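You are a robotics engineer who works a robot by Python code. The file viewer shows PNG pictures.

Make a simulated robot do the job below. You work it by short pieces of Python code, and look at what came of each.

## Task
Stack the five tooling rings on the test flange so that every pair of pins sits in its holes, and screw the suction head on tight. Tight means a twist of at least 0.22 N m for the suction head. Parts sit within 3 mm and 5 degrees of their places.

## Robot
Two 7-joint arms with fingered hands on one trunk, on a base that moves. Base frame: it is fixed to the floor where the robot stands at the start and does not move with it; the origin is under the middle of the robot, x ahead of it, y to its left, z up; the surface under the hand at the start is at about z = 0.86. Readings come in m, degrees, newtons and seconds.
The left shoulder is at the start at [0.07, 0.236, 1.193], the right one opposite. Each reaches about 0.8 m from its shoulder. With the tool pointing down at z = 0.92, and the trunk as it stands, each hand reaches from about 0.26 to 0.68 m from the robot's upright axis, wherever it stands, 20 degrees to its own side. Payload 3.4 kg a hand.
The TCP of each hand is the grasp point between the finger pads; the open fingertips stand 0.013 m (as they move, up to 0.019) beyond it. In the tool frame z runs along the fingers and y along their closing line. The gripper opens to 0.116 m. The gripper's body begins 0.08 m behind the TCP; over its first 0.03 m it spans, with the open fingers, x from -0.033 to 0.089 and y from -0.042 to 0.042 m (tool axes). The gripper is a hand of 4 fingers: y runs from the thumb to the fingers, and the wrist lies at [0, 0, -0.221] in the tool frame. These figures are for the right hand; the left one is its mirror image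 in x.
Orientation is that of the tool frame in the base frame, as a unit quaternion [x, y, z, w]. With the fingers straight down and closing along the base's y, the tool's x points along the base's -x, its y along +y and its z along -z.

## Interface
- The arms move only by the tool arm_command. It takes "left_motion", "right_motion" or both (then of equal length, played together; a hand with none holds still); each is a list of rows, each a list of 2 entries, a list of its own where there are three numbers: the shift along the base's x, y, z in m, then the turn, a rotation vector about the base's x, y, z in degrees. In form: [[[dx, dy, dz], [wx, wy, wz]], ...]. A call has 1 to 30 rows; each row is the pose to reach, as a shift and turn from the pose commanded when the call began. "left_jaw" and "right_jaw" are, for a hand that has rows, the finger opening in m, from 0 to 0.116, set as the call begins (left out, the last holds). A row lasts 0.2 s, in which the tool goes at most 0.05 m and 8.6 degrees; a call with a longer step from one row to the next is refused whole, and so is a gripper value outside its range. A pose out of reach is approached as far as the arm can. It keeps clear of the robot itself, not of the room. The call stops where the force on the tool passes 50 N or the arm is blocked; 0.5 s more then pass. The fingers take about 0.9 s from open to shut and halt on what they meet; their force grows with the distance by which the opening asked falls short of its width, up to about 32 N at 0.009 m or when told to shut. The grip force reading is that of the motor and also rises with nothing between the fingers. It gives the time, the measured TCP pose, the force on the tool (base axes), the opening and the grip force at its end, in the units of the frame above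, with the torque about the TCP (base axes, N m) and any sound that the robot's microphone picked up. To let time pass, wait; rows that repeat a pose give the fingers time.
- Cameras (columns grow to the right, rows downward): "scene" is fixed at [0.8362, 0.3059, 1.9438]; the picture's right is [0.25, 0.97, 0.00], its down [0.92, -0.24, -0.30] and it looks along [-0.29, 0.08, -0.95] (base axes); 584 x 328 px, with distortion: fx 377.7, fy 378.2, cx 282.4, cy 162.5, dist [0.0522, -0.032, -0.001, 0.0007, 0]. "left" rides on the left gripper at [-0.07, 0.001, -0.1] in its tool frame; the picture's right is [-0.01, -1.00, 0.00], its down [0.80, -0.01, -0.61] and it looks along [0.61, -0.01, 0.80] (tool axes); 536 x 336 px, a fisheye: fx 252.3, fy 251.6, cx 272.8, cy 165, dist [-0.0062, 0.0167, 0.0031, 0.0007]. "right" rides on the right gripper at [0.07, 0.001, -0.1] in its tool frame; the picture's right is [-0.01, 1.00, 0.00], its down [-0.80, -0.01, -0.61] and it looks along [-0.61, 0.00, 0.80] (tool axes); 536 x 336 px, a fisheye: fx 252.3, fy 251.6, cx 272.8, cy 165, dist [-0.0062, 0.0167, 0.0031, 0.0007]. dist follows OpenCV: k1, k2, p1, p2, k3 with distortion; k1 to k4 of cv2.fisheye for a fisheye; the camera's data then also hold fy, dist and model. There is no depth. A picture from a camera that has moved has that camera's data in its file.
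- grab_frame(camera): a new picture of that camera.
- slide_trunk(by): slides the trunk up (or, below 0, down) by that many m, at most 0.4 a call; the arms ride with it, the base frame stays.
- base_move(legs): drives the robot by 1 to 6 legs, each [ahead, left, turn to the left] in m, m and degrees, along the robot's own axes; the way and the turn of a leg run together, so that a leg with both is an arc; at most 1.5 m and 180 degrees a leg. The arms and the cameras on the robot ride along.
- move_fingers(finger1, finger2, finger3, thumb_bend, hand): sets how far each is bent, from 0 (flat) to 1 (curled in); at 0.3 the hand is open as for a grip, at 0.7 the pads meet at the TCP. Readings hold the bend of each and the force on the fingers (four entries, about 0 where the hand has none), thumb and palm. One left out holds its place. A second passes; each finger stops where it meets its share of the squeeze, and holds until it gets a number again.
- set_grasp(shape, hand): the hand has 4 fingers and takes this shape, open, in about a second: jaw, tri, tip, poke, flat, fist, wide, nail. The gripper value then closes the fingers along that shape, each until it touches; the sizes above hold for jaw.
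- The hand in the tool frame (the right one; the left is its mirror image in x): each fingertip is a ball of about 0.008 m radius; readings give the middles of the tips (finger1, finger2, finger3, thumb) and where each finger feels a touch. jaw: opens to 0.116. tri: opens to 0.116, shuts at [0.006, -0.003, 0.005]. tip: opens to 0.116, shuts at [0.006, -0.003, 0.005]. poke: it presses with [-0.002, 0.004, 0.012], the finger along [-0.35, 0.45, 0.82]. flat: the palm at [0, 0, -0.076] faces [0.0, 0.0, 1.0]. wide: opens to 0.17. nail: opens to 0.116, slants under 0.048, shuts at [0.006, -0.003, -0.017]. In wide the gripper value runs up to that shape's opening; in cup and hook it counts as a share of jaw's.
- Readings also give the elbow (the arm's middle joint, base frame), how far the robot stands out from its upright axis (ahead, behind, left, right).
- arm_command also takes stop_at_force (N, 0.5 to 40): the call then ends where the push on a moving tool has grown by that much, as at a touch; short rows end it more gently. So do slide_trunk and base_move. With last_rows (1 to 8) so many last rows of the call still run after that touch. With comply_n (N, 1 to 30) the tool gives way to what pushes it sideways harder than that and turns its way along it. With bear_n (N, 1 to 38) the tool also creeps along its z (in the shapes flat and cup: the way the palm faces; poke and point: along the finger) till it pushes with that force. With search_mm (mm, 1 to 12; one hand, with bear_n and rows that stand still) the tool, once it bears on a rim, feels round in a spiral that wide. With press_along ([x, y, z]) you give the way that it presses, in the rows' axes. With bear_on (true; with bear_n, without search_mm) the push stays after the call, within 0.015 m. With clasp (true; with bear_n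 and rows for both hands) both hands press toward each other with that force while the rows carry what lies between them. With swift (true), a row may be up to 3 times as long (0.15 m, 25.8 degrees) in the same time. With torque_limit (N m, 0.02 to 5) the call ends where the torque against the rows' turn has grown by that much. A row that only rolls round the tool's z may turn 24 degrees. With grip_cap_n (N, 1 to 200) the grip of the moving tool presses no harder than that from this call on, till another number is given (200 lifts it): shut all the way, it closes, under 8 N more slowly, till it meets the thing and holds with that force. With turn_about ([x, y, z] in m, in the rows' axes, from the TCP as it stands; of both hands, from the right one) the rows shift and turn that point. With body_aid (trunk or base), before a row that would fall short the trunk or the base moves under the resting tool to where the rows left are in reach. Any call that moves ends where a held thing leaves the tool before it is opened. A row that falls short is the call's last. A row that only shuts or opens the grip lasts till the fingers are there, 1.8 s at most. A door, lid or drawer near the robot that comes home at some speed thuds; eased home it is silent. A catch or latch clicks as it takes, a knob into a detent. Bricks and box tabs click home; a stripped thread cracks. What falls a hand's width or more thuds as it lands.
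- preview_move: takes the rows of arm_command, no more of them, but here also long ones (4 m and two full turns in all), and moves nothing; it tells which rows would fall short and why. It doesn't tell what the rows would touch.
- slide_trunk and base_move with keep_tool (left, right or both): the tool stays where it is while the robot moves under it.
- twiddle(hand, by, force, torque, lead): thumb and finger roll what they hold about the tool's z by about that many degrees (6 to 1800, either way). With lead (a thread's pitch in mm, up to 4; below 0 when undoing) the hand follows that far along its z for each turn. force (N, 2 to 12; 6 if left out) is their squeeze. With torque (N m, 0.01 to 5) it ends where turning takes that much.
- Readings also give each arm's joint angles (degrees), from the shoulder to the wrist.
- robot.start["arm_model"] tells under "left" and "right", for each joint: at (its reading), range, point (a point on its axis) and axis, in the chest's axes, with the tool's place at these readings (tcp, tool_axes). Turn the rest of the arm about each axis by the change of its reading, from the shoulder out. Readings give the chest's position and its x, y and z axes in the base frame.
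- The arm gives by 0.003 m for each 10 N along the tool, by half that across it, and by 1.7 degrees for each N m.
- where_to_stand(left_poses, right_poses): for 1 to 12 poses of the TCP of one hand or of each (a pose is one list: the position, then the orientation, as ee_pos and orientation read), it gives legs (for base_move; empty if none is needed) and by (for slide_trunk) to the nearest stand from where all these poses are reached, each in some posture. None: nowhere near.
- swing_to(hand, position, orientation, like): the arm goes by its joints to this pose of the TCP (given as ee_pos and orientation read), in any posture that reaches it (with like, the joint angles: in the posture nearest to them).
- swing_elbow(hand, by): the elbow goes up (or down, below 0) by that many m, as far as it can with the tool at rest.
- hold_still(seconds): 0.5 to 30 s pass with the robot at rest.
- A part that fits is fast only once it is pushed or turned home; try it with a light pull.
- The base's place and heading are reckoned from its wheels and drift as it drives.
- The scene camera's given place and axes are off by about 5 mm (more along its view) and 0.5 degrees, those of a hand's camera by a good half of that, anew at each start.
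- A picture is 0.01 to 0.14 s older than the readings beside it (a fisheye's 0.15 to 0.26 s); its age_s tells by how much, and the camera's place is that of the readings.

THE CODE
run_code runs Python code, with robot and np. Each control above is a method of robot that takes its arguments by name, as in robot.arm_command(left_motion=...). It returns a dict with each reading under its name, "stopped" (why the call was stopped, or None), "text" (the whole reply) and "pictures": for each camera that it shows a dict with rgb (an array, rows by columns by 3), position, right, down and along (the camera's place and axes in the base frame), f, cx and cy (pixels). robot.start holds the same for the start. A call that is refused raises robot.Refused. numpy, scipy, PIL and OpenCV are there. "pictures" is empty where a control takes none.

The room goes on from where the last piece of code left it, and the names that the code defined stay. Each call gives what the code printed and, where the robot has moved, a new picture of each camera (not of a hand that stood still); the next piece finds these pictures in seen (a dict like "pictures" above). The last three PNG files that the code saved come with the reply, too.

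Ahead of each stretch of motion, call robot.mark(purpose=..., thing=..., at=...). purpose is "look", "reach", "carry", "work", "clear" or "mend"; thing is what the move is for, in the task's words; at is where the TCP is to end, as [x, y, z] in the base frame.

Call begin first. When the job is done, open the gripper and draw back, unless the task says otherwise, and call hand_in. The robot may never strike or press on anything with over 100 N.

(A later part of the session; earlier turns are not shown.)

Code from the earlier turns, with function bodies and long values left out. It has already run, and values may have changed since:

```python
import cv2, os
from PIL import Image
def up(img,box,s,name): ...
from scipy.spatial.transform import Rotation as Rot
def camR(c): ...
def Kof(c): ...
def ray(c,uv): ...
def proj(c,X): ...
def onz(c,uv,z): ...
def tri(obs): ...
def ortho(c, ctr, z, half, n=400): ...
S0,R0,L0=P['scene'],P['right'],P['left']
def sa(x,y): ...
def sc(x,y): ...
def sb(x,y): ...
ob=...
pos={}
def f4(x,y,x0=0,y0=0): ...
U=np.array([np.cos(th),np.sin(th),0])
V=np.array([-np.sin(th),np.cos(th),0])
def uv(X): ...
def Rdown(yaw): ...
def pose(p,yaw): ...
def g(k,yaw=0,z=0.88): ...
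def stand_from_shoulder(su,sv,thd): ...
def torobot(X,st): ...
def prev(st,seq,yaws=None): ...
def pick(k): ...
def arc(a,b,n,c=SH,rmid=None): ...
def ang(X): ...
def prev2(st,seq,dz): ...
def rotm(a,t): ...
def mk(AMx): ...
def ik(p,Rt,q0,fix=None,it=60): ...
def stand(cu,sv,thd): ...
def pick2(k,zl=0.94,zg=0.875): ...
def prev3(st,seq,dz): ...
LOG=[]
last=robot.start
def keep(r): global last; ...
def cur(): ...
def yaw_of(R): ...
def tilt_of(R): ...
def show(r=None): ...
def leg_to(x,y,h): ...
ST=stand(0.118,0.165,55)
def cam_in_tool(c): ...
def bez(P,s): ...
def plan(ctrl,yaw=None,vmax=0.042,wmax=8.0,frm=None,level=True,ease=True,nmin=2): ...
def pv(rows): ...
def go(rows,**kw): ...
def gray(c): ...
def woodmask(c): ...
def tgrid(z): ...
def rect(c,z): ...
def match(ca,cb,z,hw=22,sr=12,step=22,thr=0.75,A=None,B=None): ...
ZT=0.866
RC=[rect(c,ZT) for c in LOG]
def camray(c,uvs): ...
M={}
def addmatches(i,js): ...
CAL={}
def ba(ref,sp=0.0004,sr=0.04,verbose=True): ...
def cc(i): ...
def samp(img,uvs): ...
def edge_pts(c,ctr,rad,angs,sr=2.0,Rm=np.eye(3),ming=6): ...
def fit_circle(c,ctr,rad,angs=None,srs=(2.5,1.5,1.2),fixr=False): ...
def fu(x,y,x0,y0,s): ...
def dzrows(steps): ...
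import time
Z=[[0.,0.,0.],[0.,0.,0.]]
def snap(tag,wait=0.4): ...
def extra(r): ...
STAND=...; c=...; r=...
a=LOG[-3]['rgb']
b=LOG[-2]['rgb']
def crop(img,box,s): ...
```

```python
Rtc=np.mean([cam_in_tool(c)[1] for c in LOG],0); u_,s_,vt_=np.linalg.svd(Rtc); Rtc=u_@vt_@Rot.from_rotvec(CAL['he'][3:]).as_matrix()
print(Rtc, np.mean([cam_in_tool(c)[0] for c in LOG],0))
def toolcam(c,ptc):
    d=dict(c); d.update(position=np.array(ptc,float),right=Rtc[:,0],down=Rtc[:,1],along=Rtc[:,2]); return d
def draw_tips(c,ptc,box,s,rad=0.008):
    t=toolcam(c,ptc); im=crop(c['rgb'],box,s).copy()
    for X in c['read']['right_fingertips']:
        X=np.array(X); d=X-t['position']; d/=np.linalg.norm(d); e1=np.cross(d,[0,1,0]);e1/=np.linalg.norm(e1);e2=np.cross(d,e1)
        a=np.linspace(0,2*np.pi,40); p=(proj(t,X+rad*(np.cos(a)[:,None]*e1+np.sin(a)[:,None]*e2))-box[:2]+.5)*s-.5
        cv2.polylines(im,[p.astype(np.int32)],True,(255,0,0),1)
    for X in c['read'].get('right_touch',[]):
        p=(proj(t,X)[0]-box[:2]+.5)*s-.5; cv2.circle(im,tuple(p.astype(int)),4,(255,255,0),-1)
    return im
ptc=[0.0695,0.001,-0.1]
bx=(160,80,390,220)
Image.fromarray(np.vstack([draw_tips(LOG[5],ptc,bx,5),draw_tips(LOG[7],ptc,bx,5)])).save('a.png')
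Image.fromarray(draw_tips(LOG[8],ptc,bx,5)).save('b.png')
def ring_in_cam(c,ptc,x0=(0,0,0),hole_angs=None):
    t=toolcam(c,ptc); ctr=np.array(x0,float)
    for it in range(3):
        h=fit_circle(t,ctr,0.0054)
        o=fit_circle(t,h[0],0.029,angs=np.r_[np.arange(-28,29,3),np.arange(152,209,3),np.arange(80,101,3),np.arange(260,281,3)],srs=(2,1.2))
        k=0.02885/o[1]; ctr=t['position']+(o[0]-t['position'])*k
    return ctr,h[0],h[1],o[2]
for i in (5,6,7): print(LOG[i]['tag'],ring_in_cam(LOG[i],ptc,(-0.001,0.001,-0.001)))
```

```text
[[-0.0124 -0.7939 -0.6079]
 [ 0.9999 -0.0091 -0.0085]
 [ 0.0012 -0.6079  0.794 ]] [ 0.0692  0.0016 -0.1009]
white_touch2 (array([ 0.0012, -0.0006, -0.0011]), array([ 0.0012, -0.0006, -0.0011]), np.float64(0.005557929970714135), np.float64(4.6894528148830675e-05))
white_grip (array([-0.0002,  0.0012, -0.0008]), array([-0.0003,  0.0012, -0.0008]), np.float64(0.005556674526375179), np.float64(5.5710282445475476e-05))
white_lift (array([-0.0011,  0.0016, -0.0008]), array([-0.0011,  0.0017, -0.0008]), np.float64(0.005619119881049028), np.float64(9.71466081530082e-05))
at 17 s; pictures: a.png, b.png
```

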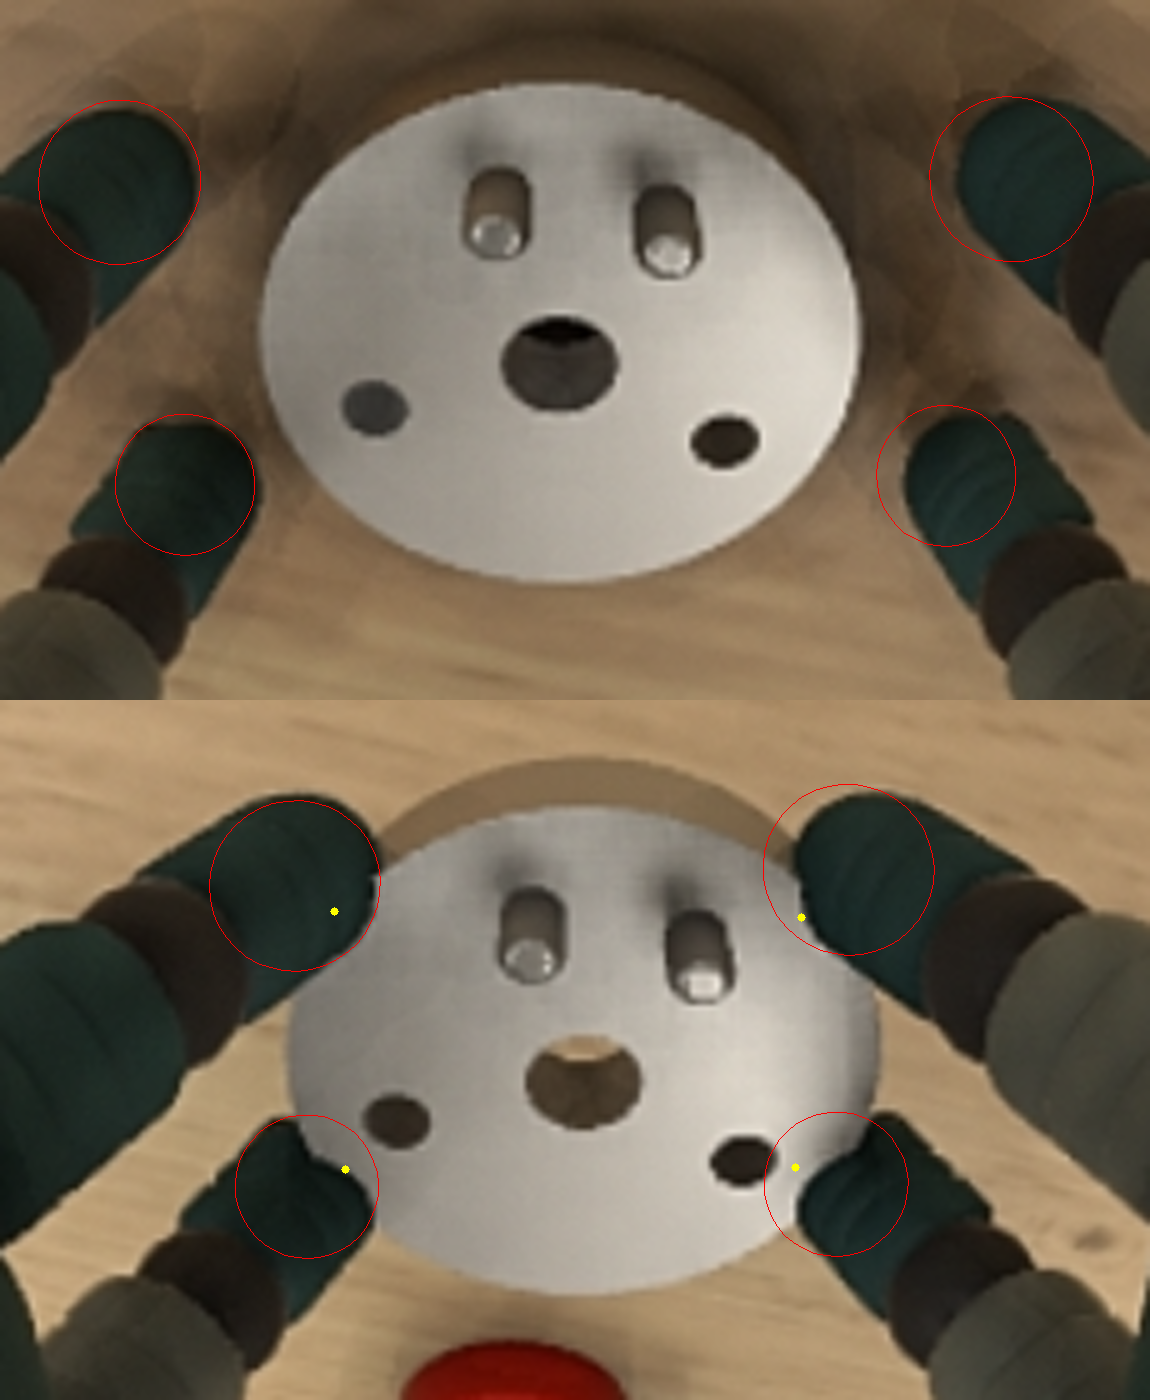

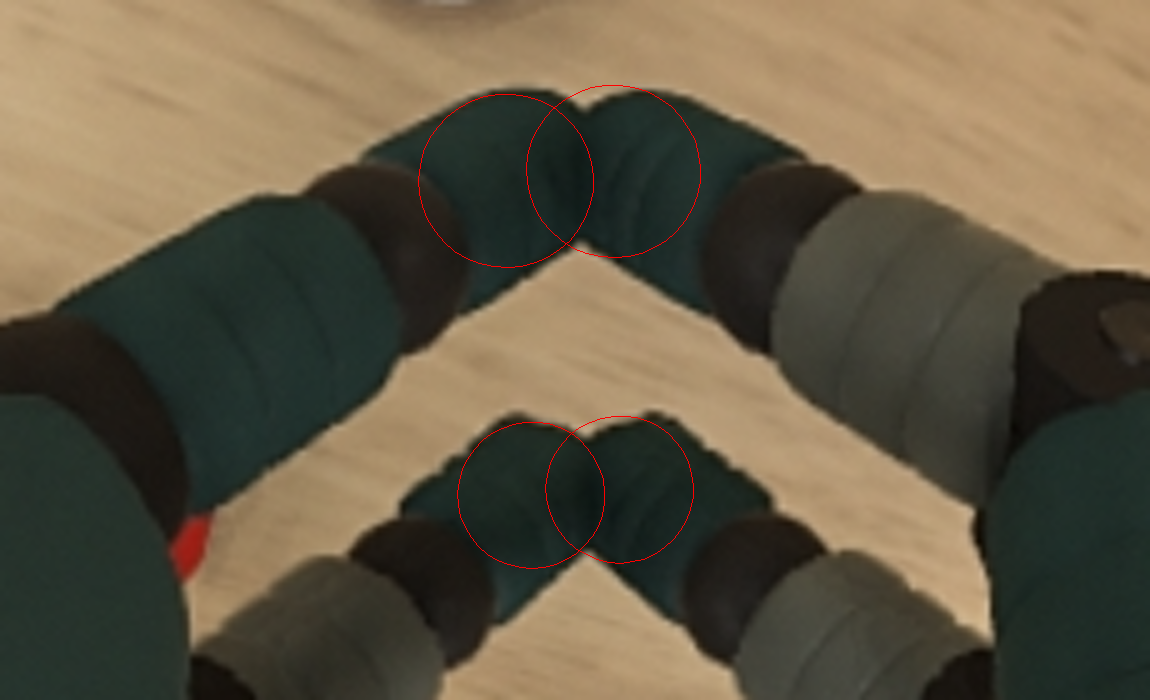

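```python
def update(ref,back=5,verbose=True):
    for i in range(len(RC),len(LOG)):
        RC.append(rect(LOG[i],ZT))
        cand=[j for j in range(i) if not LOG[j].get('skip')]
        # pick the views with most overlap
        ov=[(np.logical_and(RC[i][1],RC[j][1]).sum(),j) for j in cand]; ov.sort(reverse=True)
        js=sorted(set([j for o,j in ov[:3]]+cand[-2:]))
        addmatches(i,js+['S'])
    ba(ref,sp=0.0009,sr=0.05,verbose=verbose)
update(2)
c=cc(-1)
def ring_fit(c,guess,ztop,holes_guess=None,rim_angs=None):
    g=np.array([guess[0],guess[1],ztop])
    h=fit_circle(c,g,0.0055,srs=(4,2.5,1.5))
    o=fit_circle(c,h[0],0.02885,angs=rim_angs,srs=(2,1.2))
    out={'c':h[0],'rim':o[0],'R':o[1],'rh':h[1],'res':o[2]}
    # dark holes on the pitch circle
    a=np.arange(0,360,1.); dirs=np.stack([np.cos(np.radians(a)),np.sin(np.radians(a)),0*a],1)
    I=sum(samp(c['rgb'],proj(c,h[0]+rr*dirs)).sum(-1) for rr in (0.0175,0.019,0.0205))/9
    out['prof']=I
    if holes_guess is not None:
        out['holes']=[]
        for ag in holes_guess:
            k=fit_circle(c,h[0]+0.019*np.array([np.cos(np.radians(ag)),np.sin(np.radians(ag)),0]),0.0033,srs=(3,2,1.2)); d=k[0]-h[0]
            out['holes'].append((round(np.degrees(np.arctan2(d[1],d[0])),2),round(np.hypot(*d[:2])*1e3,2),round(k[1]*1e3,2)))
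    return out
zt=CAL['zt']
g0=onz(c,(248,44),zt+0.012)[0]
hg=[np.degrees(np.arctan2(*((onz(c,p,zt+0.012)[0]-g0)[1::-1]))) for p in [(223,44.5),(266,61.5)]]
o=ring_fit(c,g0,zt+0.012,hg); o.pop('prof'); print(o, c['position'])
Image.fromarray(ortho(c,o['c'],zt+0.012,0.04,500)).save('a.png')
```

```text
rms 0.2763653824762244 he mm [ 0.0352 -0.8311  0.1694] +- [1.9215 1.9294 1.9348] deg [-0.1806 -0.1127  0.1241] +- [0.0256 0.0834 0.1056]
zt 0.863611710786038 +- 0.002014313130900645 scene [ 3.3279  5.4517 10.7467] [ 0.1543  0.3661 -0.3751] odo {0: (array([1.6071, 4.3927]), np.float64(0.1722552787552691)), 1: (array([1.6677, 5.931 ]), np.float64(0.1087488353756993)), 2: (array([0., 0.]), np.float64(0.0))}
   start [ 0.01  0.04 -0.69] [-0.032  0.052 -0.   ]  read-cam [-1.5  2.2 -1. ]
   leg1 [-0.54  0.74 -0.36] [-0.111  0.029  0.037]  read-cam [-1.3 -0.  -0.1]
   white_pre [-0.33 -0.72 -0.11] [-0.025 -0.008 -0.045]  read-cam [-1.1  1.2 -0.1]
   white_low [1.01 1.3  2.43] [ 0.01   0.04  -0.044]  read-cam [ 0.8 -0.3  0.5]
   white_touch [-0.2  -0.39  0.07] [ 0.004  0.015 -0.021]  read-cam [-1.6 -0.1 -1.7]
   white_touch2 [-0.08 -0.75 -0.8 ] [-0.001  0.01   0.028]  read-cam [-0.7  1.3 -2. ]
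   white_grip [-0.38  0.18  0.27] [-0.007 -0.009  0.019]  read-cam [ 0.4  0.3 -1.4]
   white_lift [ 0.53 -0.31 -1.17] [ 0.025 -0.028  0.022]  read-cam [-0.9  1.2 -1.6]
   leg2 [-0.07 -0.15  0.22] [ 0.175 -0.052 -0.002]  read-cam [-1.2 -0.1 -0.4]
{'c': array([0.5233, 0.1803, 0.8756]), 'rim': array([0.5232, 0.1803, 0.8756]), 'R': np.float64(0.028923813231772077), 'rh': np.float64(0.005440437146777722), 'res': np.float64(8.763273889222413e-05), 'holes': [(np.float64(-46.67), np.float64(18.94), np.float64(3.26)), (np.float64(88.38), np.float64(18.99), np.float64(3.2))]} [0.4873 0.1699 1.0652]
at 17 s; pictures: a.png
```

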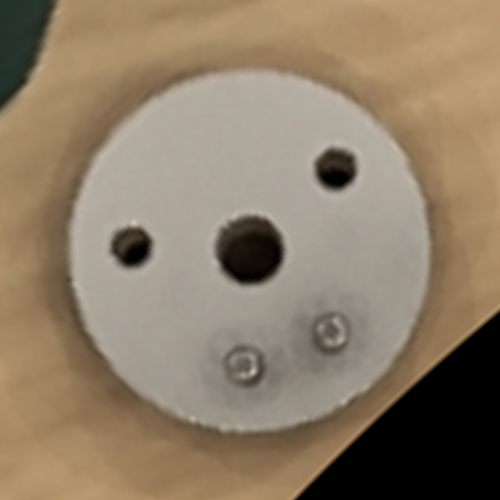

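```python
PTC=np.array([0.068,-0.0005,-0.098]); GIVEN=np.array([0.0692,0.0016,-0.1009])
def tcp_of(i):
    c=cc(i); R=camR(c)@Rtc.T
    return c['position']-R@PTC, Rot.from_matrix(R)
p,R=tcp_of(-1); print(p,yaw_of(R),tilt_of(R),cur()[0], tcp_of(5)[0][2]-CAL['zt'],tilt_of(tcp_of(5)[1]))
HG=tcp_of(5)[0][2]-CAL['zt']
tgt=np.r_[o['c'][:2],CAL['zt']+HG]
rows=plan([tgt+[0,0,0.075],tgt+[0,0,0.05],tgt],frm=(p,R),level=False,vmax=0.018)
print(len(rows),rows[-1])
robot.mark(purpose='mend',thing='white tooling ring',at=[float(a) for a in tgt])
r=go(rows,right_jaw=0.066,grip_cap_n=200)
c=snap('white2_low'); print(ring_in_cam(c,PTC,(0,0,0.001)))
up(c['rgb'],(140,70,410,230),5,'a.png')
```

```text
[0.5344 0.2192 0.9673] 45.70329106436103 [-0.055   0.1552] [0.5364 0.2187 0.965 ] 0.012817476638778413 [-0.0258 -0.0151]
8 [[-0.011011192073789644, -0.03885255907723281, -0.09084267226093701], [0.0, 0.0, 0.0]]
t 19.4 stop None p [0.5244 0.1779 0.8732] yaw 45.69 tilt [0. 0.] F [-0.5, 0.7, -0.4] T [-0.01, 0.02, -0.01] w 0.0658 gf 0.0
   q [83.4, 77.6, -118.8, 113.3, 72.9, -58.8, -49.1] elbow [0.482, -0.0748, 1.2605] base [0.0178, 0.1642, 45.5] chest [0.0219, 0.1661, 1.2844]
(array([ 0.0017, -0.0001,  0.0013]), array([ 0.0009, -0.0001,  0.0018]), np.float64(0.0057224996085227875), np.float64(0.0001343115283667616))
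at 19 s; pictures: scene, right, a.png
```

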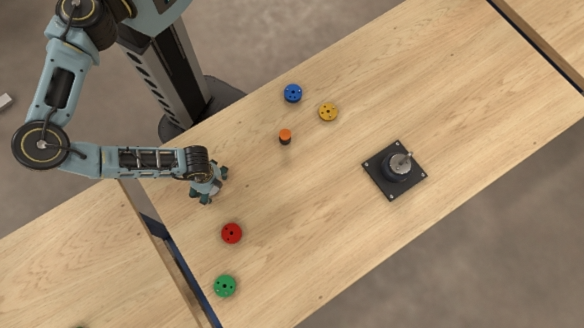

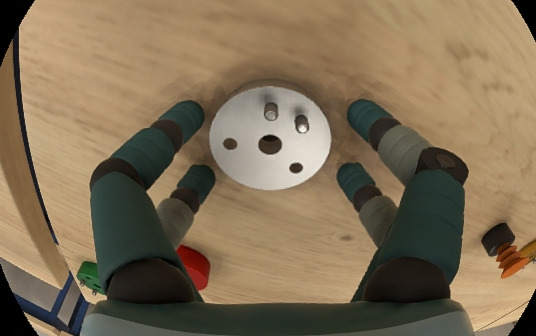

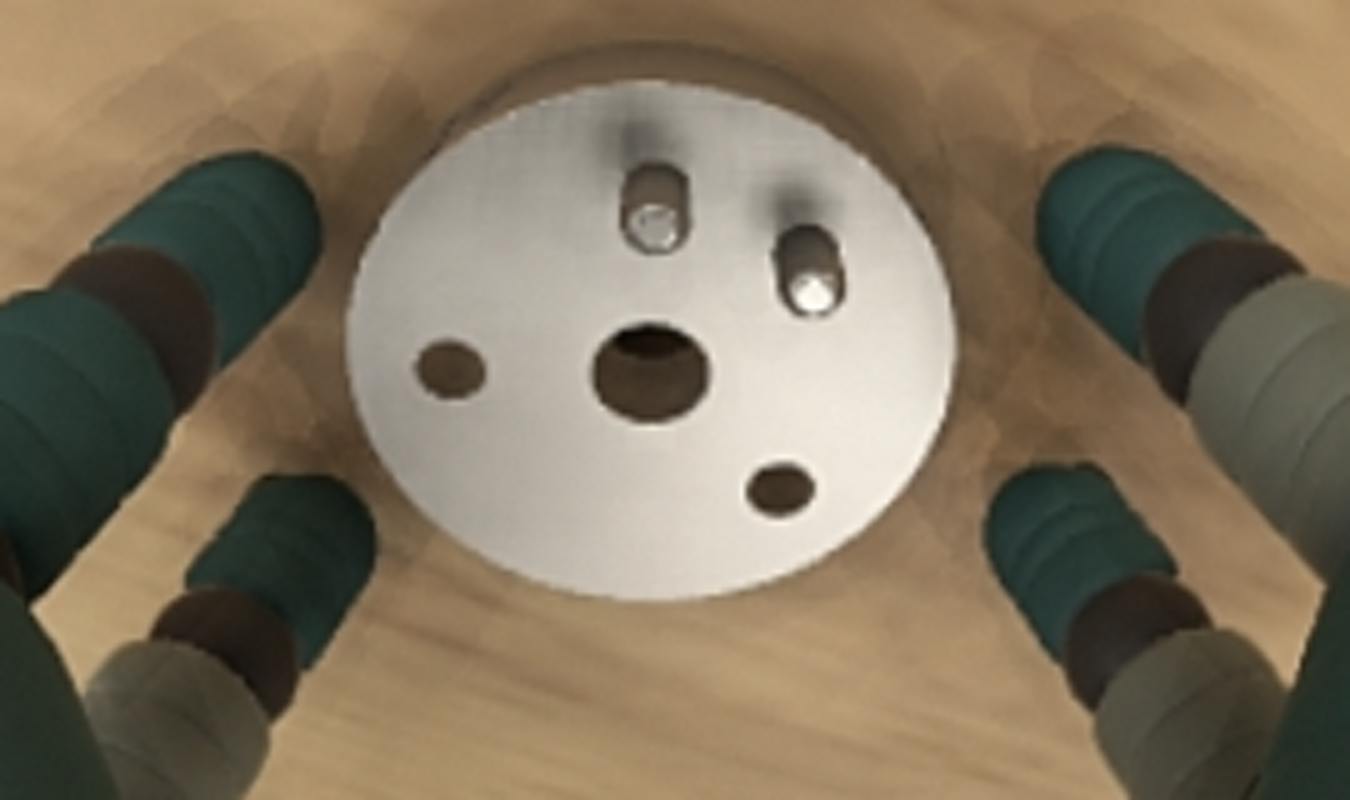

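```python
RIMA=np.r_[np.arange(-26,27,2),np.arange(154,207,2),np.arange(80,101,2),np.arange(260,281,2)]
def ring_in_tool(c,x0=(0,0,0.001),holes=None):
    t=toolcam(c,PTC); ctr=np.array(x0,float)
    # coarse search of the dark centre hole
    for it in range(5):
        h=fit_circle(t,ctr,0.0055,srs=(6,4,2.5,1.5) if it==0 else (2,1.5))
        o=fit_circle(t,h[0],0.02885,angs=RIMA,srs=(3,2,1.2))
        ctr=t['position']+(o[0]-t['position'])*0.02885/o[1]
    out=dict(c=ctr,hole=h[0],rh=round(h[1],5),res=round(o[2]*1e3,3))
    if holes is not None:
        hs=[]
        for ag in holes:
            k=fit_circle(t,ctr+0.019*np.array([np.cos(np.radians(ag)),np.sin(np.radians(ag)),0]),0.0033,srs=(5,3,2,1.2)); d=k[0]-h[0]
            hs.append((round(float(np.degrees(np.arctan2(d[1],d[0]))),2),round(float(np.hypot(*d[:2])*1e3),2),round(float(k[1]*1e3),2)))
        out['holes']=hs
    return out
c=snap('white2_low_b',0)
for i in (5,7,-2,-1): print(LOG[i]['tag'],ring_in_tool(LOG[i]))
LOG.pop()
```

```text
white_touch2 {'c': array([-0.0003, -0.0021,  0.0009]), 'hole': array([-0.0003, -0.0021,  0.0009]), 'rh': np.float64(0.00556), 'res': np.float64(0.053)}
white_lift {'c': array([-0.0026,  0.0001,  0.0011]), 'hole': array([-0.0026,  0.0002,  0.0011]), 'rh': np.float64(0.00562), 'res': np.float64(0.092)}
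white2_low {'c': array([ 0.004 , -0.003 ,  0.0015]), 'hole': array([ 0.004 , -0.0029,  0.0015]), 'rh': np.float64(0.00555), 'res': np.float64(0.065)}
white2_low_b {'c': array([ 0.004 , -0.003 ,  0.0015]), 'hole': array([ 0.004 , -0.0029,  0.0015]), 'rh': np.float64(0.00555), 'res': np.float64(0.071)}
at 19 s; pictures: none, as the robot has not moved
```

```python
def snap(tag,wait=0.5):
    if wait: keep(robot.hold_still(seconds=wait))
    c=dict(robot.grab_frame(camera='right')['pictures']['right']); c['tag']=tag; c['stand']=STAND
    c['read']={k:v for k,v in last.items() if k not in('pictures','text','arm_model')}
    LOG.append(c); return c
LOG[8]['stand']=9   # picture taken while the base still moved
c=snap('white2_low_c'); o=ring_in_tool(c,(0.004,-0.003,0.0015)); print(o); show()
d=cur()[1].apply([o['c'][0],o['c'][1],o['c'][2]-0.001]); print(d)
r=go([[[float(a) for a in d],[0,0,0]]])
r=go([Z,Z,Z],right_jaw=0.040); extra(r)
c=snap('white2_grip'); show(); extra(last); print(ring_in_tool(c))
up(c['rgb'],(140,70,410,230),5,'a.png')
```

```text
{'c': array([ 0.0037, -0.0029,  0.0007]), 'hole': array([ 0.0036, -0.0028,  0.0007]), 'rh': np.float64(0.00554), 'res': np.float64(0.066)}
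t 19.9 stop None p [0.5243 0.1779 0.8733] yaw 45.69 tilt [0. 0.] F [0.3, -0.2, 0.1] T [-0.03, -0.04, 0.0] w 0.0658 gf 0.1
   q [83.4, 77.6, -118.8, 113.4, 72.9, -58.7, -49.0] elbow [0.482, -0.0748, 1.2605] base [0.0177, 0.1642, 45.5] chest [0.0218, 0.1661, 1.2844]
[-0.0005 -0.0046  0.0003]
t 20.6 stop None p [0.524 0.174 0.875] yaw 45.69 tilt [0. 0.] F [-0.5, 0.2, 0.2] T [0.02, 0.0, -0.04] w 0.0658 gf 0.0
   q [83.4, 78.5, -118.8, 113.8, 72.7, -58.8, -49.4] elbow [0.4788, -0.0782, 1.2616] base [0.0177, 0.1642, 45.5] chest [0.0217, 0.1659, 1.2844]
t 22.2 stop None p [0.524  0.174  0.8747] yaw 45.69 tilt [0. 0.] F [0.0, -0.2, -0.5] T [-0.01, -0.03, 0.0] w 0.0423 gf 9.1
   q [83.4, 78.5, -118.8, 113.8, 72.7, -58.8, -49.4] elbow [0.4788, -0.0782, 1.2616] base [0.0177, 0.1642, 45.5] chest [0.0219, 0.166, 1.2844]
{'right_mean force': [-0.2, 0.03, -0.27], 'right_touch': [[0.0163, 0.0236, 0.0036], [-0.0149, 0.0237, 0.0041], [-0.0159, -0.0225, 0.004], [0.0161, -0.0237, 0.0038]], "right joints allow a turn about the tool's z of": [220.0, -120.0]} ff [8.1, 7.9, 8.1, 0.1, 7.4, 0.1] tips [[0.0191, 0.0285, 0.0045], [-0.019, 0.0279, 0.0037], [-0.0192, -0.028, 0.0036], [0.0196, -0.0281, 0.0042]]
t 22.7 stop None p [0.524  0.1739 0.8748] yaw 45.69 tilt [ 0.04 -0.11] F [-0.1, -0.5, -0.7] T [-0.02, 0.01, -0.01] w 0.0421 gf 7.9
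   q [83.4, 78.5, -118.8, 113.8, 72.6, -58.8, -49.4] elbow [0.4788, -0.0782, 1.2616] base [0.0177, 0.1642, 45.5] chest [0.0218, 0.166, 1.2844]
{'right_mean force': [0.06, 0.36, 0.03], 'right_touch': [[0.016, 0.0236, 0.0039], [-0.0149, 0.0236, 0.0042], [-0.0154, -0.0224, 0.0042], [0.016, -0.0243, 0.0039]]} ff [6.8, 6.9, 7.4, 0.0, 7.1, 0.0] tips [[0.0191, 0.0285, 0.0045], [-0.0189, 0.0293, 0.0044], [-0.0192, -0.028, 0.0036], [0.0196, -0.0281, 0.0042]]
{'c': array([0.0006, 0.    , 0.0011]), 'hole': array([0.0005, 0.0001, 0.0011]), 'rh': np.float64(0.00558), 'res': np.float64(0.068)}
at 23 s; pictures: scene, right, a.png
```

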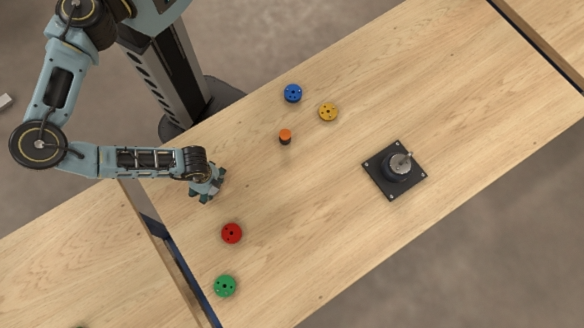

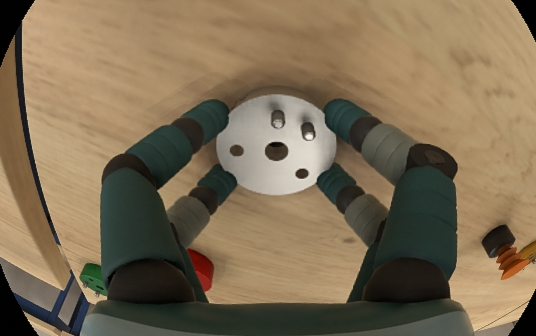

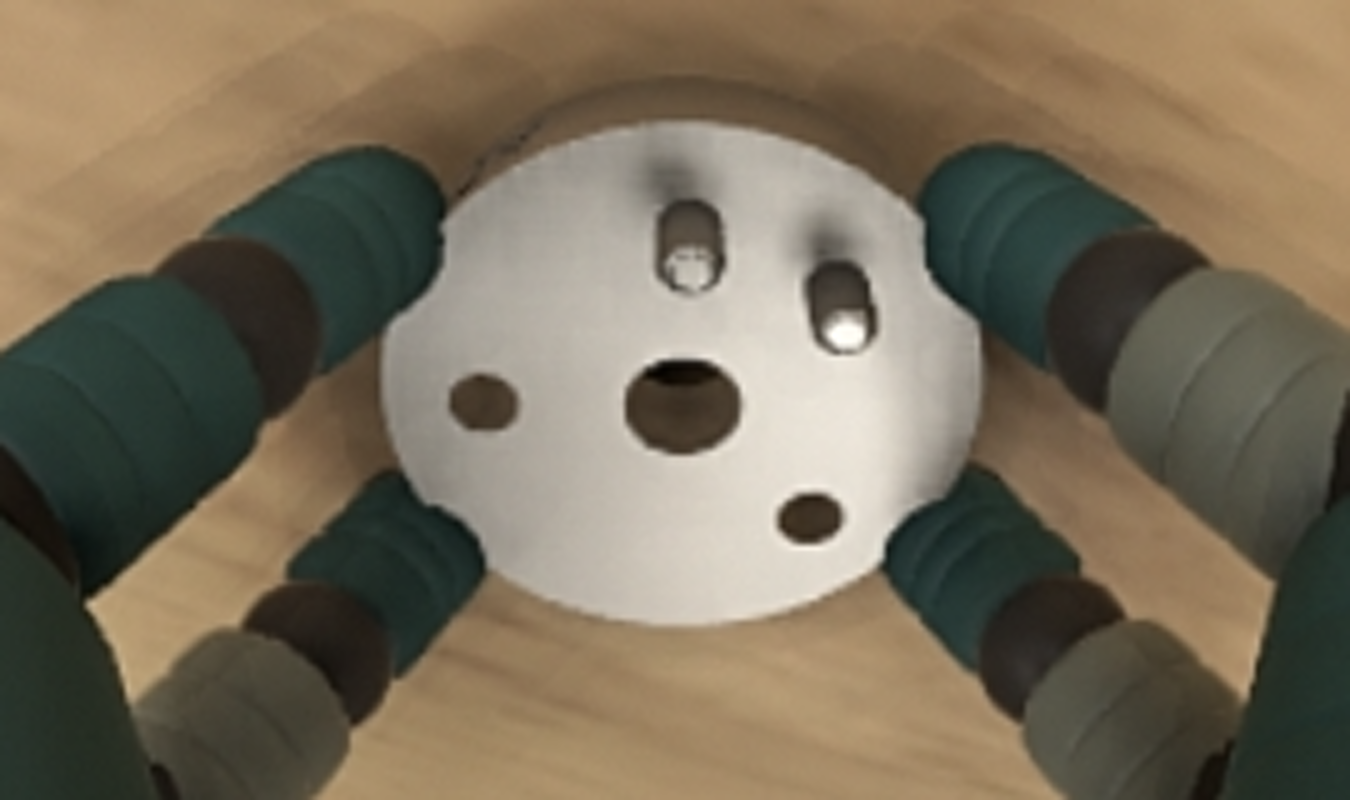

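```python
r=go(dzrows([0.005,0.007]))
for k in range(2):
    c=snap('white2_test',1.5); show(); extra(last); print(ring_in_tool(c,holes=[-90+0,140])); LOG.pop()
up(c['rgb'],(140,70,410,230),5,'a.png')
```

```text
t 23.6 stop None p [0.5236 0.1749 0.8861] yaw 45.69 tilt [0. 0.] F [-0.5, -0.5, -1.7] T [0.01, 0.0, 0.01] w 0.0429 gf 9.8
   q [84.4, 79.8, -117.9, 115.4, 73.2, -60.7, -49.8] elbow [0.4733, -0.0838, 1.2607] base [0.0177, 0.1642, 45.5] chest [0.0218, 0.166, 1.2844]
t 25.1 stop None p [0.5236 0.1749 0.886 ] yaw 45.69 tilt [0. 0.] F [-0.6, -0.3, -1.1] T [-0.03, 0.03, -0.02] w 0.042 gf 7.9
   q [84.4, 79.8, -117.9, 115.3, 73.2, -60.7, -49.8] elbow [0.4733, -0.0838, 1.2607] base [0.0177, 0.1642, 45.5] chest [0.0219, 0.166, 1.2844]
{'right_mean force': [0.27, -0.06, -0.95], 'right_touch': [[0.0164, 0.0239, 0.004], [-0.0148, 0.0235, 0.0041], [-0.0163, -0.023, 0.0045], [0.0147, -0.024, 0.0041]]} ff [6.5, 6.4, 7.1, 0.0, 6.6, 0.0] tips [[0.0191, 0.0285, 0.0045], [-0.0189, 0.0293, 0.0044], [-0.0192, -0.028, 0.0036], [0.0196, -0.0281, 0.0042]]
{'c': array([0.0005, 0.0001, 0.0013]), 'hole': array([0.0004, 0.0002, 0.0013]), 'rh': np.float64(0.00559), 'res': np.float64(0.142), 'holes': [(-87.82, 18.97, 3.31), (136.83, 19.01, 3.38)]}
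t 26.6 stop None p [0.5236 0.1749 0.886 ] yaw 45.69 tilt [0. 0.] F [-0.3, 0.3, -0.9] T [-0.03, 0.01, 0.03] w 0.042 gf 7.8
   q [84.4, 79.8, -117.9, 115.3, 73.2, -60.7, -49.8] elbow [0.4733, -0.0838, 1.2607] base [0.0177, 0.1642, 45.5] chest [0.0219, 0.166, 1.2844]
{'right_mean force': [-0.17, 0.26, -0.9], 'right_touch': [[0.0161, 0.0237, 0.0041], [-0.015, 0.0241, 0.0039], [-0.0166, -0.0226, 0.0045], [0.0144, -0.0239, 0.0041]]} ff [6.5, 6.5, 7.0, 0.0, 6.8, 0.1] tips [[0.0191, 0.0285, 0.0045], [-0.0189, 0.0293, 0.0044], [-0.0192, -0.028, 0.0036], [0.0196, -0.0281, 0.0042]]
{'c': array([0.0004, 0.0001, 0.0015]), 'hole': array([0.0003, 0.0002, 0.0015]), 'rh': np.float64(0.00559), 'res': np.float64(0.086), 'holes': [(-87.88, 18.98, 3.31), (136.74, 19.0, 3.35)]}
at 27 s; pictures: scene, right, a.png
```

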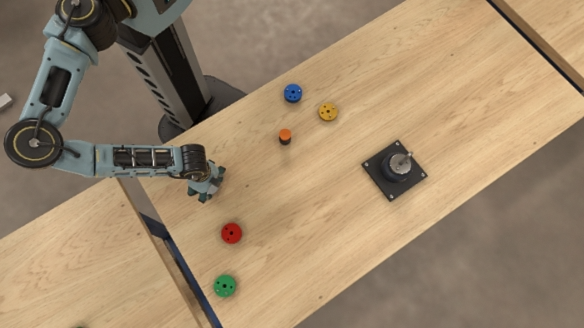

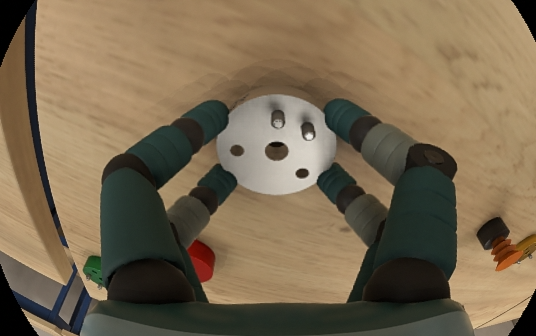

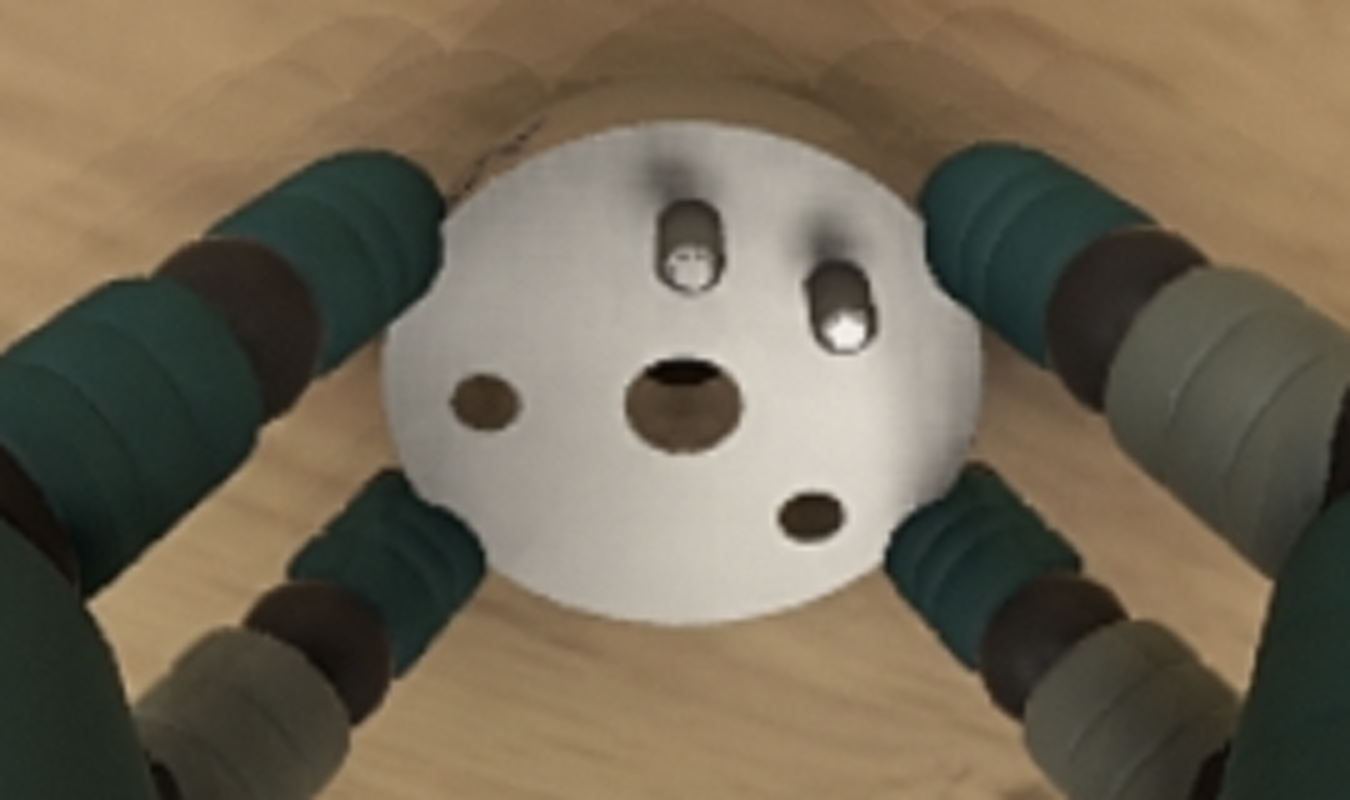

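```python
prevc=c
def flow(a,b):
    pts=[(276,151),(237,150),(302,173),(278,123),(309,135),(276,94),(276,195),(217,145),(336,145)]
    ga=cv2.cvtColor(a['rgb'],cv2.COLOR_RGB2GRAY).astype(np.float32);gb=cv2.cvtColor(b['rgb'],cv2.COLOR_RGB2GRAY).astype(np.float32)
    out=[]
    for x,y in pts[:5]:
        Wm=np.eye(2,3,dtype=np.float32)
        cc_,Wm=cv2.findTransformECC(ga[y-10:y+11,x-11:x+12].copy(),gb[y-10:y+11,x-11:x+12].copy(),Wm,cv2.MOTION_TRANSLATION,(3,50,1e-6),None,3)
        out.append(Wm[:,2])
    return np.round(out,2).tolist()
print('grip->now',flow(LOG[-1],prevc))
c=snap('white2_test',4.0); LOG.pop(); extra(last); print(ring_in_tool(c,holes=[-90+0,140])); print(flow(prevc,c))
```

```text
grip->now [[0.1899999976158142, -0.23000000417232513], [0.27000001072883606, -0.029999999329447746], [0.23000000417232513, -0.28999999165534973], [0.019999999552965164, -0.019999999552965164], [0.0, -0.23999999463558197]]
{'right_mean force': [-0.02, 0.02, -0.78], 'right_touch': [[0.0165, 0.0234, 0.0042], [-0.0146, 0.0242, 0.0037], [-0.0163, -0.0224, 0.0036], [0.0148, -0.0237, 0.0033]]} ff [6.5, 6.6, 7.4, 0.0, 6.6, 0.0] tips [[0.0191, 0.0285, 0.0045], [-0.0189, 0.0293, 0.0044], [-0.0192, -0.028, 0.0036], [0.0196, -0.0281, 0.0042]]
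{'c': array([0.0005, 0.0002, 0.0013]), 'hole': array([0.0004, 0.0003, 0.0013]), 'rh': np.float64(0.00558), 'res': np.float64(0.13), 'holes': [(-87.92, 18.94, 3.33), (136.71, 18.98, 3.36)]}
[[0.2199999988079071, 0.03999999910593033], [0.17000000178813934, 0.05000000074505806], [0.17000000178813934, 0.009999999776482582], [0.15000000596046448, -0.18000000715255737], [0.20000000298023224, -0.33000001311302185]]
at 31 s; pictures: scene
```

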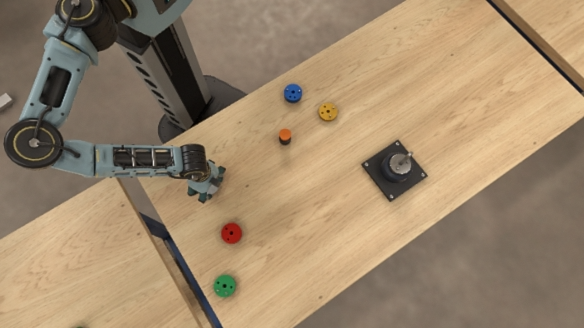

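```python
robot.mark(purpose='carry',thing='white tooling ring',at=[0.611,0.702,0.953])
r=go(dzrows([0.01,0.02,0.02,0.01]))
if r['stopped'] is None:
    lg=leg_to(ST[0]-0.002,ST[1],ST[2]); print(lg)
    r=keep(robot.base_move(legs=[lg],stop_at_force=15)); show(r); extra(r)
    STAND=3
    c=snap('leg3'); print(ring_in_tool(c,holes=[-88,137]))
```

```text
t 31.9 stop None p [0.5242 0.1738 0.9466] yaw 45.65 tilt [ 0.04 -0.11] F [-0.2, -0.3, -0.9] T [-0.02, 0.0, 0.03] w 0.0419 gf 7.9
   q [89.4, 85.9, -111.9, 121.7, 77.6, -71.0, -52.1] elbow [0.4633, -0.1076, 1.2723] base [0.0177, 0.1642, 45.5] chest [0.0218, 0.166, 1.2844]
[0.09697133509338773, 0.04251907441368115, 28.700000000000003]
t 36.7 stop None p [0.4655 0.5267 0.9462] yaw 75.21 tilt [-0.09 -0.07] F [0.7, -1.1, -1.6] T [0.01, 0.0, -0.01] w 0.0419 gf 7.5
   q [89.4, 85.9, -111.9, 121.7, 77.6, -71.1, -52.1] elbow [0.5507, 0.2509, 1.2736] base [0.0256, 0.2698, 75.2] chest [0.0316, 0.2706, 1.2837]
{'right_touch': [[0.0159, 0.024, 0.004], [-0.0156, 0.0237, 0.0036], [-0.0155, -0.0237, 0.0039], [0.0159, -0.0243, 0.0045]]} ff [6.4, 6.3, 7.2, 0.0, 5.9, 0.1] tips [[0.0191, 0.0285, 0.0045], [-0.0189, 0.0293, 0.0044], [-0.0192, -0.028, 0.0036], [0.0196, -0.0281, 0.0042]]
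{'c': array([0.0006, 0.0002, 0.0011]), 'hole': array([0.0006, 0.0003, 0.0011]), 'rh': np.float64(0.00563), 'res': np.float64(0.114), 'holes': [(-88.31, 18.92, 3.37), (136.87, 18.95, 3.32)]}
at 37 s; pictures: scene, right, left
```

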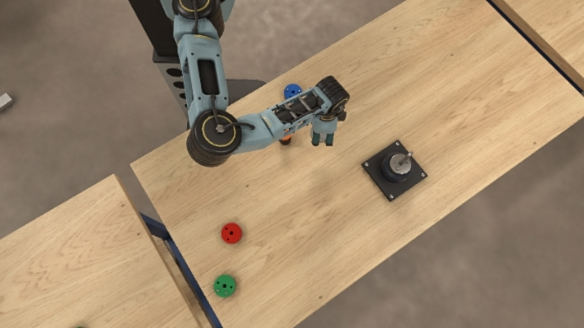

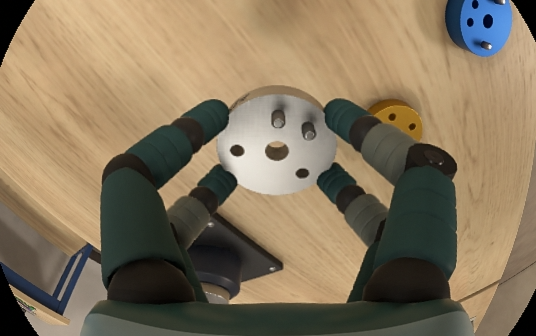

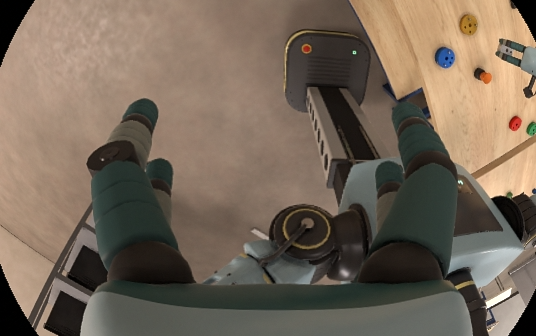

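```python
HE0=Rtc.T@(PTC-GIVEN)
import inspect
def ba(ref,sp=0.0009,sr=0.05,verbose=True):
    n=len(LOG); stands=sorted({c['stand'] for c in LOG}); others=[s for s in stands if s!=ref]
    Rs=[camR(c) for c in LOG]; RS0=camR(S0); no=13+3*len(others)
    def unpack(x):
        he=x[:6];sc=x[6:12];zt=x[12];od={s:x[13+3*k:16+3*k] for k,s in enumerate(others)};od[ref]=np.zeros(3)
        pv_=x[no:].reshape(n,6); poses={}
        Rh=Rot.from_rotvec(he[3:]).as_matrix(); Rp=Rot.from_rotvec(pv_[:,3:]).as_matrix()
        for i,c in enumerate(LOG):
            R=Rp[i]@Rs[i]; p=c['position']+pv_[i,:3]+R@he[:3]; R=R@Rh
            o=od[c['stand']]; Rz=rotm([0,0,1.],o[2]); b=np.r_[c['read']['robot x, y, heading'][:2],0]
            poses[i]=(b+Rz@(p-b)+[o[0],o[1],0],Rz@R)
        poses['S']=(S0['position']+sc[:3],RS0@Rot.from_rotvec(sc[3:]).as_matrix())
        return he,sc,zt,od,pv_,poses
    def res(x):
        he,sc,zt,od,pv_,poses=unpack(x); out=[]
        for (i,j),(da,db) in M.items():
            pa,Ra=poses[i];pb,Rb=poses[j];a=da@Ra.T;b=db@Rb.T
            ta=(zt-pa[2])/a[:,2];tb=(zt-pb[2])/b[:,2]
            e=(pa+a*ta[:,None])-(pb+b*tb[:,None])
            sg=0.15*np.hypot(ta/252/np.abs(a[:,2])**.5,tb/(378 if j=='S' else 252)/np.abs(b[:,2])**.5)
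            e=np.r_[(e@U)/sg*1.3,(e@V)/sg*0.6]
            out.append(np.sign(e)*np.sqrt(np.log1p(e*e)))
        pri=[(he[:3]-HE0)/0.0008,he[3:]/np.radians(0.25),sc[:3]/0.008,sc[3:]/np.radians(0.6)]+[od[s]/[0.01,0.01,0.02] for s in others]+[(pv_[:,:3]/sp).ravel(),(pv_[:,3:]/np.radians(sr)).ravel()]
        return np.concatenate(out+pri)
    x0=np.zeros(no+6*n);x0[12]=CAL.get('zt',ZT);x0[:3]=HE0
    if CAL.get('key')==(ref,tuple(stands)): k=min(len(x0),len(CAL['x'])); x0[:k]=CAL['x'][:k]
    from scipy.sparse import lil_matrix
    m=len(res(x0)); Sp=lil_matrix((m,len(x0)),dtype=int); Sp[:,:no]=1; row=0
    for (i,j),(da,db) in M.items():
        k=2*len(da)
        for v in (i,j):
            if v!='S': Sp[row:row+k,no+6*v:no+6*v+6]=1
        row+=k
    row+=12+3*len(others)
    for v in range(n):
        Sp[row+3*v:row+3*v+3,no+6*v:no+6*v+3]=1; Sp[row+3*n+3*v:row+3*n+3*v+3,no+6*v+3:no+6*v+6]=1
    from scipy.optimize._numdiff import approx_derivative,group_columns
    Sp=Sp.tocsr(); grp=group_columns(Sp); x=x0.copy()
    for it in range(25):
        f=res(x); J=approx_derivative(res,x,method='2-point',abs_step=1e-7,f0=f,sparsity=(Sp,grp)); H=(J.T@J).toarray()
        dx=-np.linalg.solve(H,J.T@f); a=1.
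        while a>0.05 and (res(x+a*dx)**2).sum()>(f**2).sum(): a*=0.5
        x+=a*dx
        if np.abs(a*dx).max()<1e-5: break
    he,sc,zt,od,pv_,poses=unpack(x); sd=np.sqrt(np.diag(np.linalg.inv(H)))
    CAL.update(he=he,zt=zt,poses=poses,od=od,pv=pv_,x=x,key=(ref,tuple(stands)))
    if verbose:
        print('it',it,'rms %.2f'%np.sqrt(np.mean(f**2)),'he-HE0 mm (tool)',Rtc@(he[:3]-HE0)*1e3,'deg',np.degrees(he[3:]),'zt %.4f'%zt,'odo',{k:((v[:2]*1e3).round(1).tolist(),round(float(np.degrees(v[2])),2)) for k,v in od.items()})
        for i in range(max(0,n-3),n): print('  ',LOG[i]['tag'],(pv_[i,:3]*1e3).round(2),np.degrees(pv_[i,3:]).round(3),'matches',sum(len(v[0]) for k,v in M.items() if i in k))
Rtc0=Rtc@Rot.from_rotvec(np.radians([-0.1184,-0.1254,0.0877])).as_matrix().T
def update(ref,verbose=True):
    for i in range(len(RC),len(LOG)):
        RC.append(rect(LOG[i],ZT))
        cand=list(range(i))
        ov=[(np.logical_and(RC[i][1],RC[j][1]).sum(),j) for j in cand]; ov.sort(reverse=True)
        js=sorted(set([j for o,j in ov[:4]]+cand[-1:]))
        addmatches(i,js+['S'])
    ba(ref,verbose=verbose)
ZT=0.862; RC=[rect(c,ZT) for c in LOG[:len(RC)]]; RS=rect(cc('S'),ZT); S0c=cc('S')
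def addmatches(i,js):
    for j in js:
        cb,B=(S0c,RS) if j=='S' else (LOG[j],RC[j])
        m=match(LOG[i],cb,ZT,A=RC[i],B=B)
        if len(m)>=5: M[(i,j)]=(camray(LOG[i],m[:,:2]),camray(cb,m[:,2:4]))
t0=time.time(); update(3); print(time.time()-t0)
def s1(x,y): return fu(x,y,260,140,10)
cS,c0,c1=cc('S'),cc(0),cc(1)
print('flange',tri([(cS,sb(505,390)),(c0,sc(1182,651)),(c1,s1(482,598))]))
print('tip',tri([(cS,sb(603,285)),(c1,s1(519,903))]))
bs=[tri([(cS,sb(165,395)),(c0,sc(1061,528)),(c1,s1(318,205))])[0],tri([(cS,sb(474,187)),(c0,sc(1193,491)),(c1,s1(758,319))])[0],tri([(cS,sb(415,713)),(c0,sc(1031,702)),(c1,s1(170,546))])[0]]
print(bs,(bs[1]+bs[2])/2)
for k,o in ob.items():
    oo=[(cS if a is S0 else c0,p) for a,p in o if a is not L0]
    uv1={'red':(117.5,99),'green':(90.5,130.5),'yellow':fu(932,755,225,0,9),'blue':fu(891,200,225,0,9),'head':fu(212,571,225,0,9)}
    if k in uv1:
        X,e=tri(oo+[(c1,uv1[k])]); pos[k]=X; print(k,X,round(X[2]-CAL['zt'],4),np.round(e,1).tolist())
print(tcp_of(-1)[0],cur()[0])
```

```text
it 24 rms 0.38 he-HE0 mm (tool) [0.0502 0.0347 0.0441] deg [-0.1426 -0.1403  0.1584] zt 0.8610 odo {0: ([3.9, 1.5], 0.58), 1: ([2.1, 1.5], 0.52), 2: ([1.9, 1.4], 0.47), 9: ([0.3, -5.1], 0.42), 3: ([0.0, 0.0], 0.0)}
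   white2_low_c [-0.22  0.21  0.56] [-0.007  0.041 -0.019] matches 177
   white2_grip [ 0.26 -0.59 -0.08] [0.002 0.023 0.025] matches 168
   leg3 [-0.03 -0.04 -0.58] [-0.078 -0.02  -0.014] matches 287
12.77212405204773
flange (array([0.6088, 0.722 , 0.9325]), [array([ 0.2094, -0.4893]), array([-0.425 , -0.1633]), array([-0.251 ,  0.3557])])
tip (array([0.6091, 0.7199, 1.0244]), [array([ 0.5165, -0.4508]), array([-0.7079, -0.3479])])
[array([0.5731, 0.6464, 0.8724]), array([0.533 , 0.757 , 0.8736]), array([0.6838, 0.6866, 0.8729])] [0.6084 0.7218 0.8733]
red [0.6769 0.2156 0.8725] 0.0115 [[0.9, 0.3], [0.1, -0.8], [-1.2, -0.2]]
green [0.8106 0.1684 0.8749] 0.0139 [[0.6, 0.2], [0.1, -0.9], [-0.9, 0.3]]
yellow [0.3789 0.5831 0.8745] 0.0135 [[-0.1, -0.0], [-0.1, 0.0], [0.1, 0.1]]
blue [0.2908 0.4922 0.8815] 0.0205 [[-0.1, 0.0], [0.2, 0.1]]
head [0.4339 0.4296 0.908 ] 0.047 [[0.1, -0.2], [-0.3, 0.1], [-0.1, 0.1]]
[0.4665 0.5262 0.9465] [0.4655 0.527  0.9462]
at 37 s; pictures: none, as the robot has not moved
```

```python
FL=np.array([0.6086,0.7215,0.9325]); TIP=1.0245
p,R=tcp_of(-1)
for pts,cam in [([s1(403,612),s1(535,637)],c1),([sb(480,435),sb(572,372)],cS)]:
    for q in pts:
        for hh in (0,0.004):
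            d=onz(cam,q,FL[2]+hh)[0]-FL; print(hh,np.hypot(*d[:2]).round(4),np.degrees(np.arctan2(d[1],d[0])).round(1),end=' | ')
        print()
tgt=np.array([FL[0],FL[1],1.085])
rows=plan([p+[0.0,0.0,0.11],tgt+[-0.06,-0.07,0.0],tgt],yaw=46-yaw_of(R),frm=(p,R),vmax=0.03,wmax=6)
e=np.array(rows[-1][0])
rows2=rows+[[list(e+[0,0,-dz]),rows[-1][1]] for dz in (0.04,0.08,0.12,0.142)]
print(len(rows)); print(robot.preview_move(right_motion=rows2)['text'])
```

```text
0 0.0183 -40.9 | 0.004 0.0186 -53.7 | 
0 0.0201 86.4 | 0.004 0.0168 95.1 | 
0 0.017 -43.6 | 0.004 0.0187 -45.3 | 
0 0.0195 87.4 | 0.004 0.0179 84.2 | 
12
every row is in reach
right fingertips at the last pose, as now bent (base frame): [[0.573, 0.728, 0.939], [0.6, 0.755, 0.939], [0.641, 0.716, 0.939], [0.614, 0.688, 0.939]]
at 37 s; pictures: scene
```

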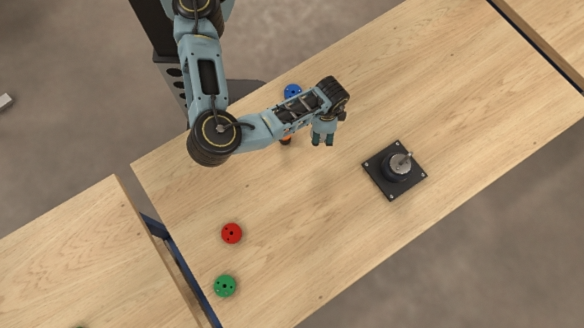

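```python
robot.mark(purpose='carry',thing='white tooling ring',at=[0.6086,0.7215,0.946])
r=go(rows)
c=snap('white_over'); print(ring_in_tool(c,holes=[-88,137]))
update(3); print(tcp_of(-1)[0],yaw_of(tcp_of(-1)[1]),tilt_of(tcp_of(-1)[1]))
up(c['rgb'],(200,0,350,200),6,'a.png')
Image.fromarray(ortho(cc(-1),FL,FL[2],0.05,700)).save('b.png')
```

```text
t 40.1 stop None p [0.6076 0.7214 1.0838] yaw 45.90 tilt [-0.21 -0.09] F [-0.1, 0.6, -1.2] T [-0.02, 0.0, 0.01] w 0.0419 gf 7.8
   q [94.0, 46.4, -94.5, 46.8, 93.2, -90.8, -60.4] elbow [0.5007, 0.4331, 1.302] base [0.0256, 0.2698, 75.2] chest [0.0305, 0.2725, 1.2893]
{'c': array([0.0004, 0.0002, 0.0012]), 'hole': array([0.0005, 0.0001, 0.0012]), 'rh': np.float64(0.00559), 'res': np.float64(0.096), 'holes': [(-88.47, 18.94, 3.36), (136.95, 18.98, 3.31)]}
it 10 rms 0.38 he-HE0 mm (tool) [-0.0989  0.0458  0.0359] deg [-0.1428 -0.111   0.1387] zt 0.8610 odo {0: ([3.6, 2.1], 0.57), 1: ([1.8, 2.0], 0.5), 2: ([1.5, 1.9], 0.45), 9: ([-0.1, -4.7], 0.41), 3: ([0.0, 0.0], 0.0)}
   white2_grip [ 0.26 -0.59 -0.14] [-0.004  0.016  0.025] matches 168
   leg3 [-0.39  0.1  -0.69] [-0.084 -0.033 -0.029] matches 328
   white_over [ 0.38 -0.16  1.44] [0.092 0.087 0.02 ] matches 291
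[0.6078 0.7223 1.0846] 45.923607925899766 [0.0801 0.142 ]
at 41 s; pictures: scene, right, a.png, b.png
```

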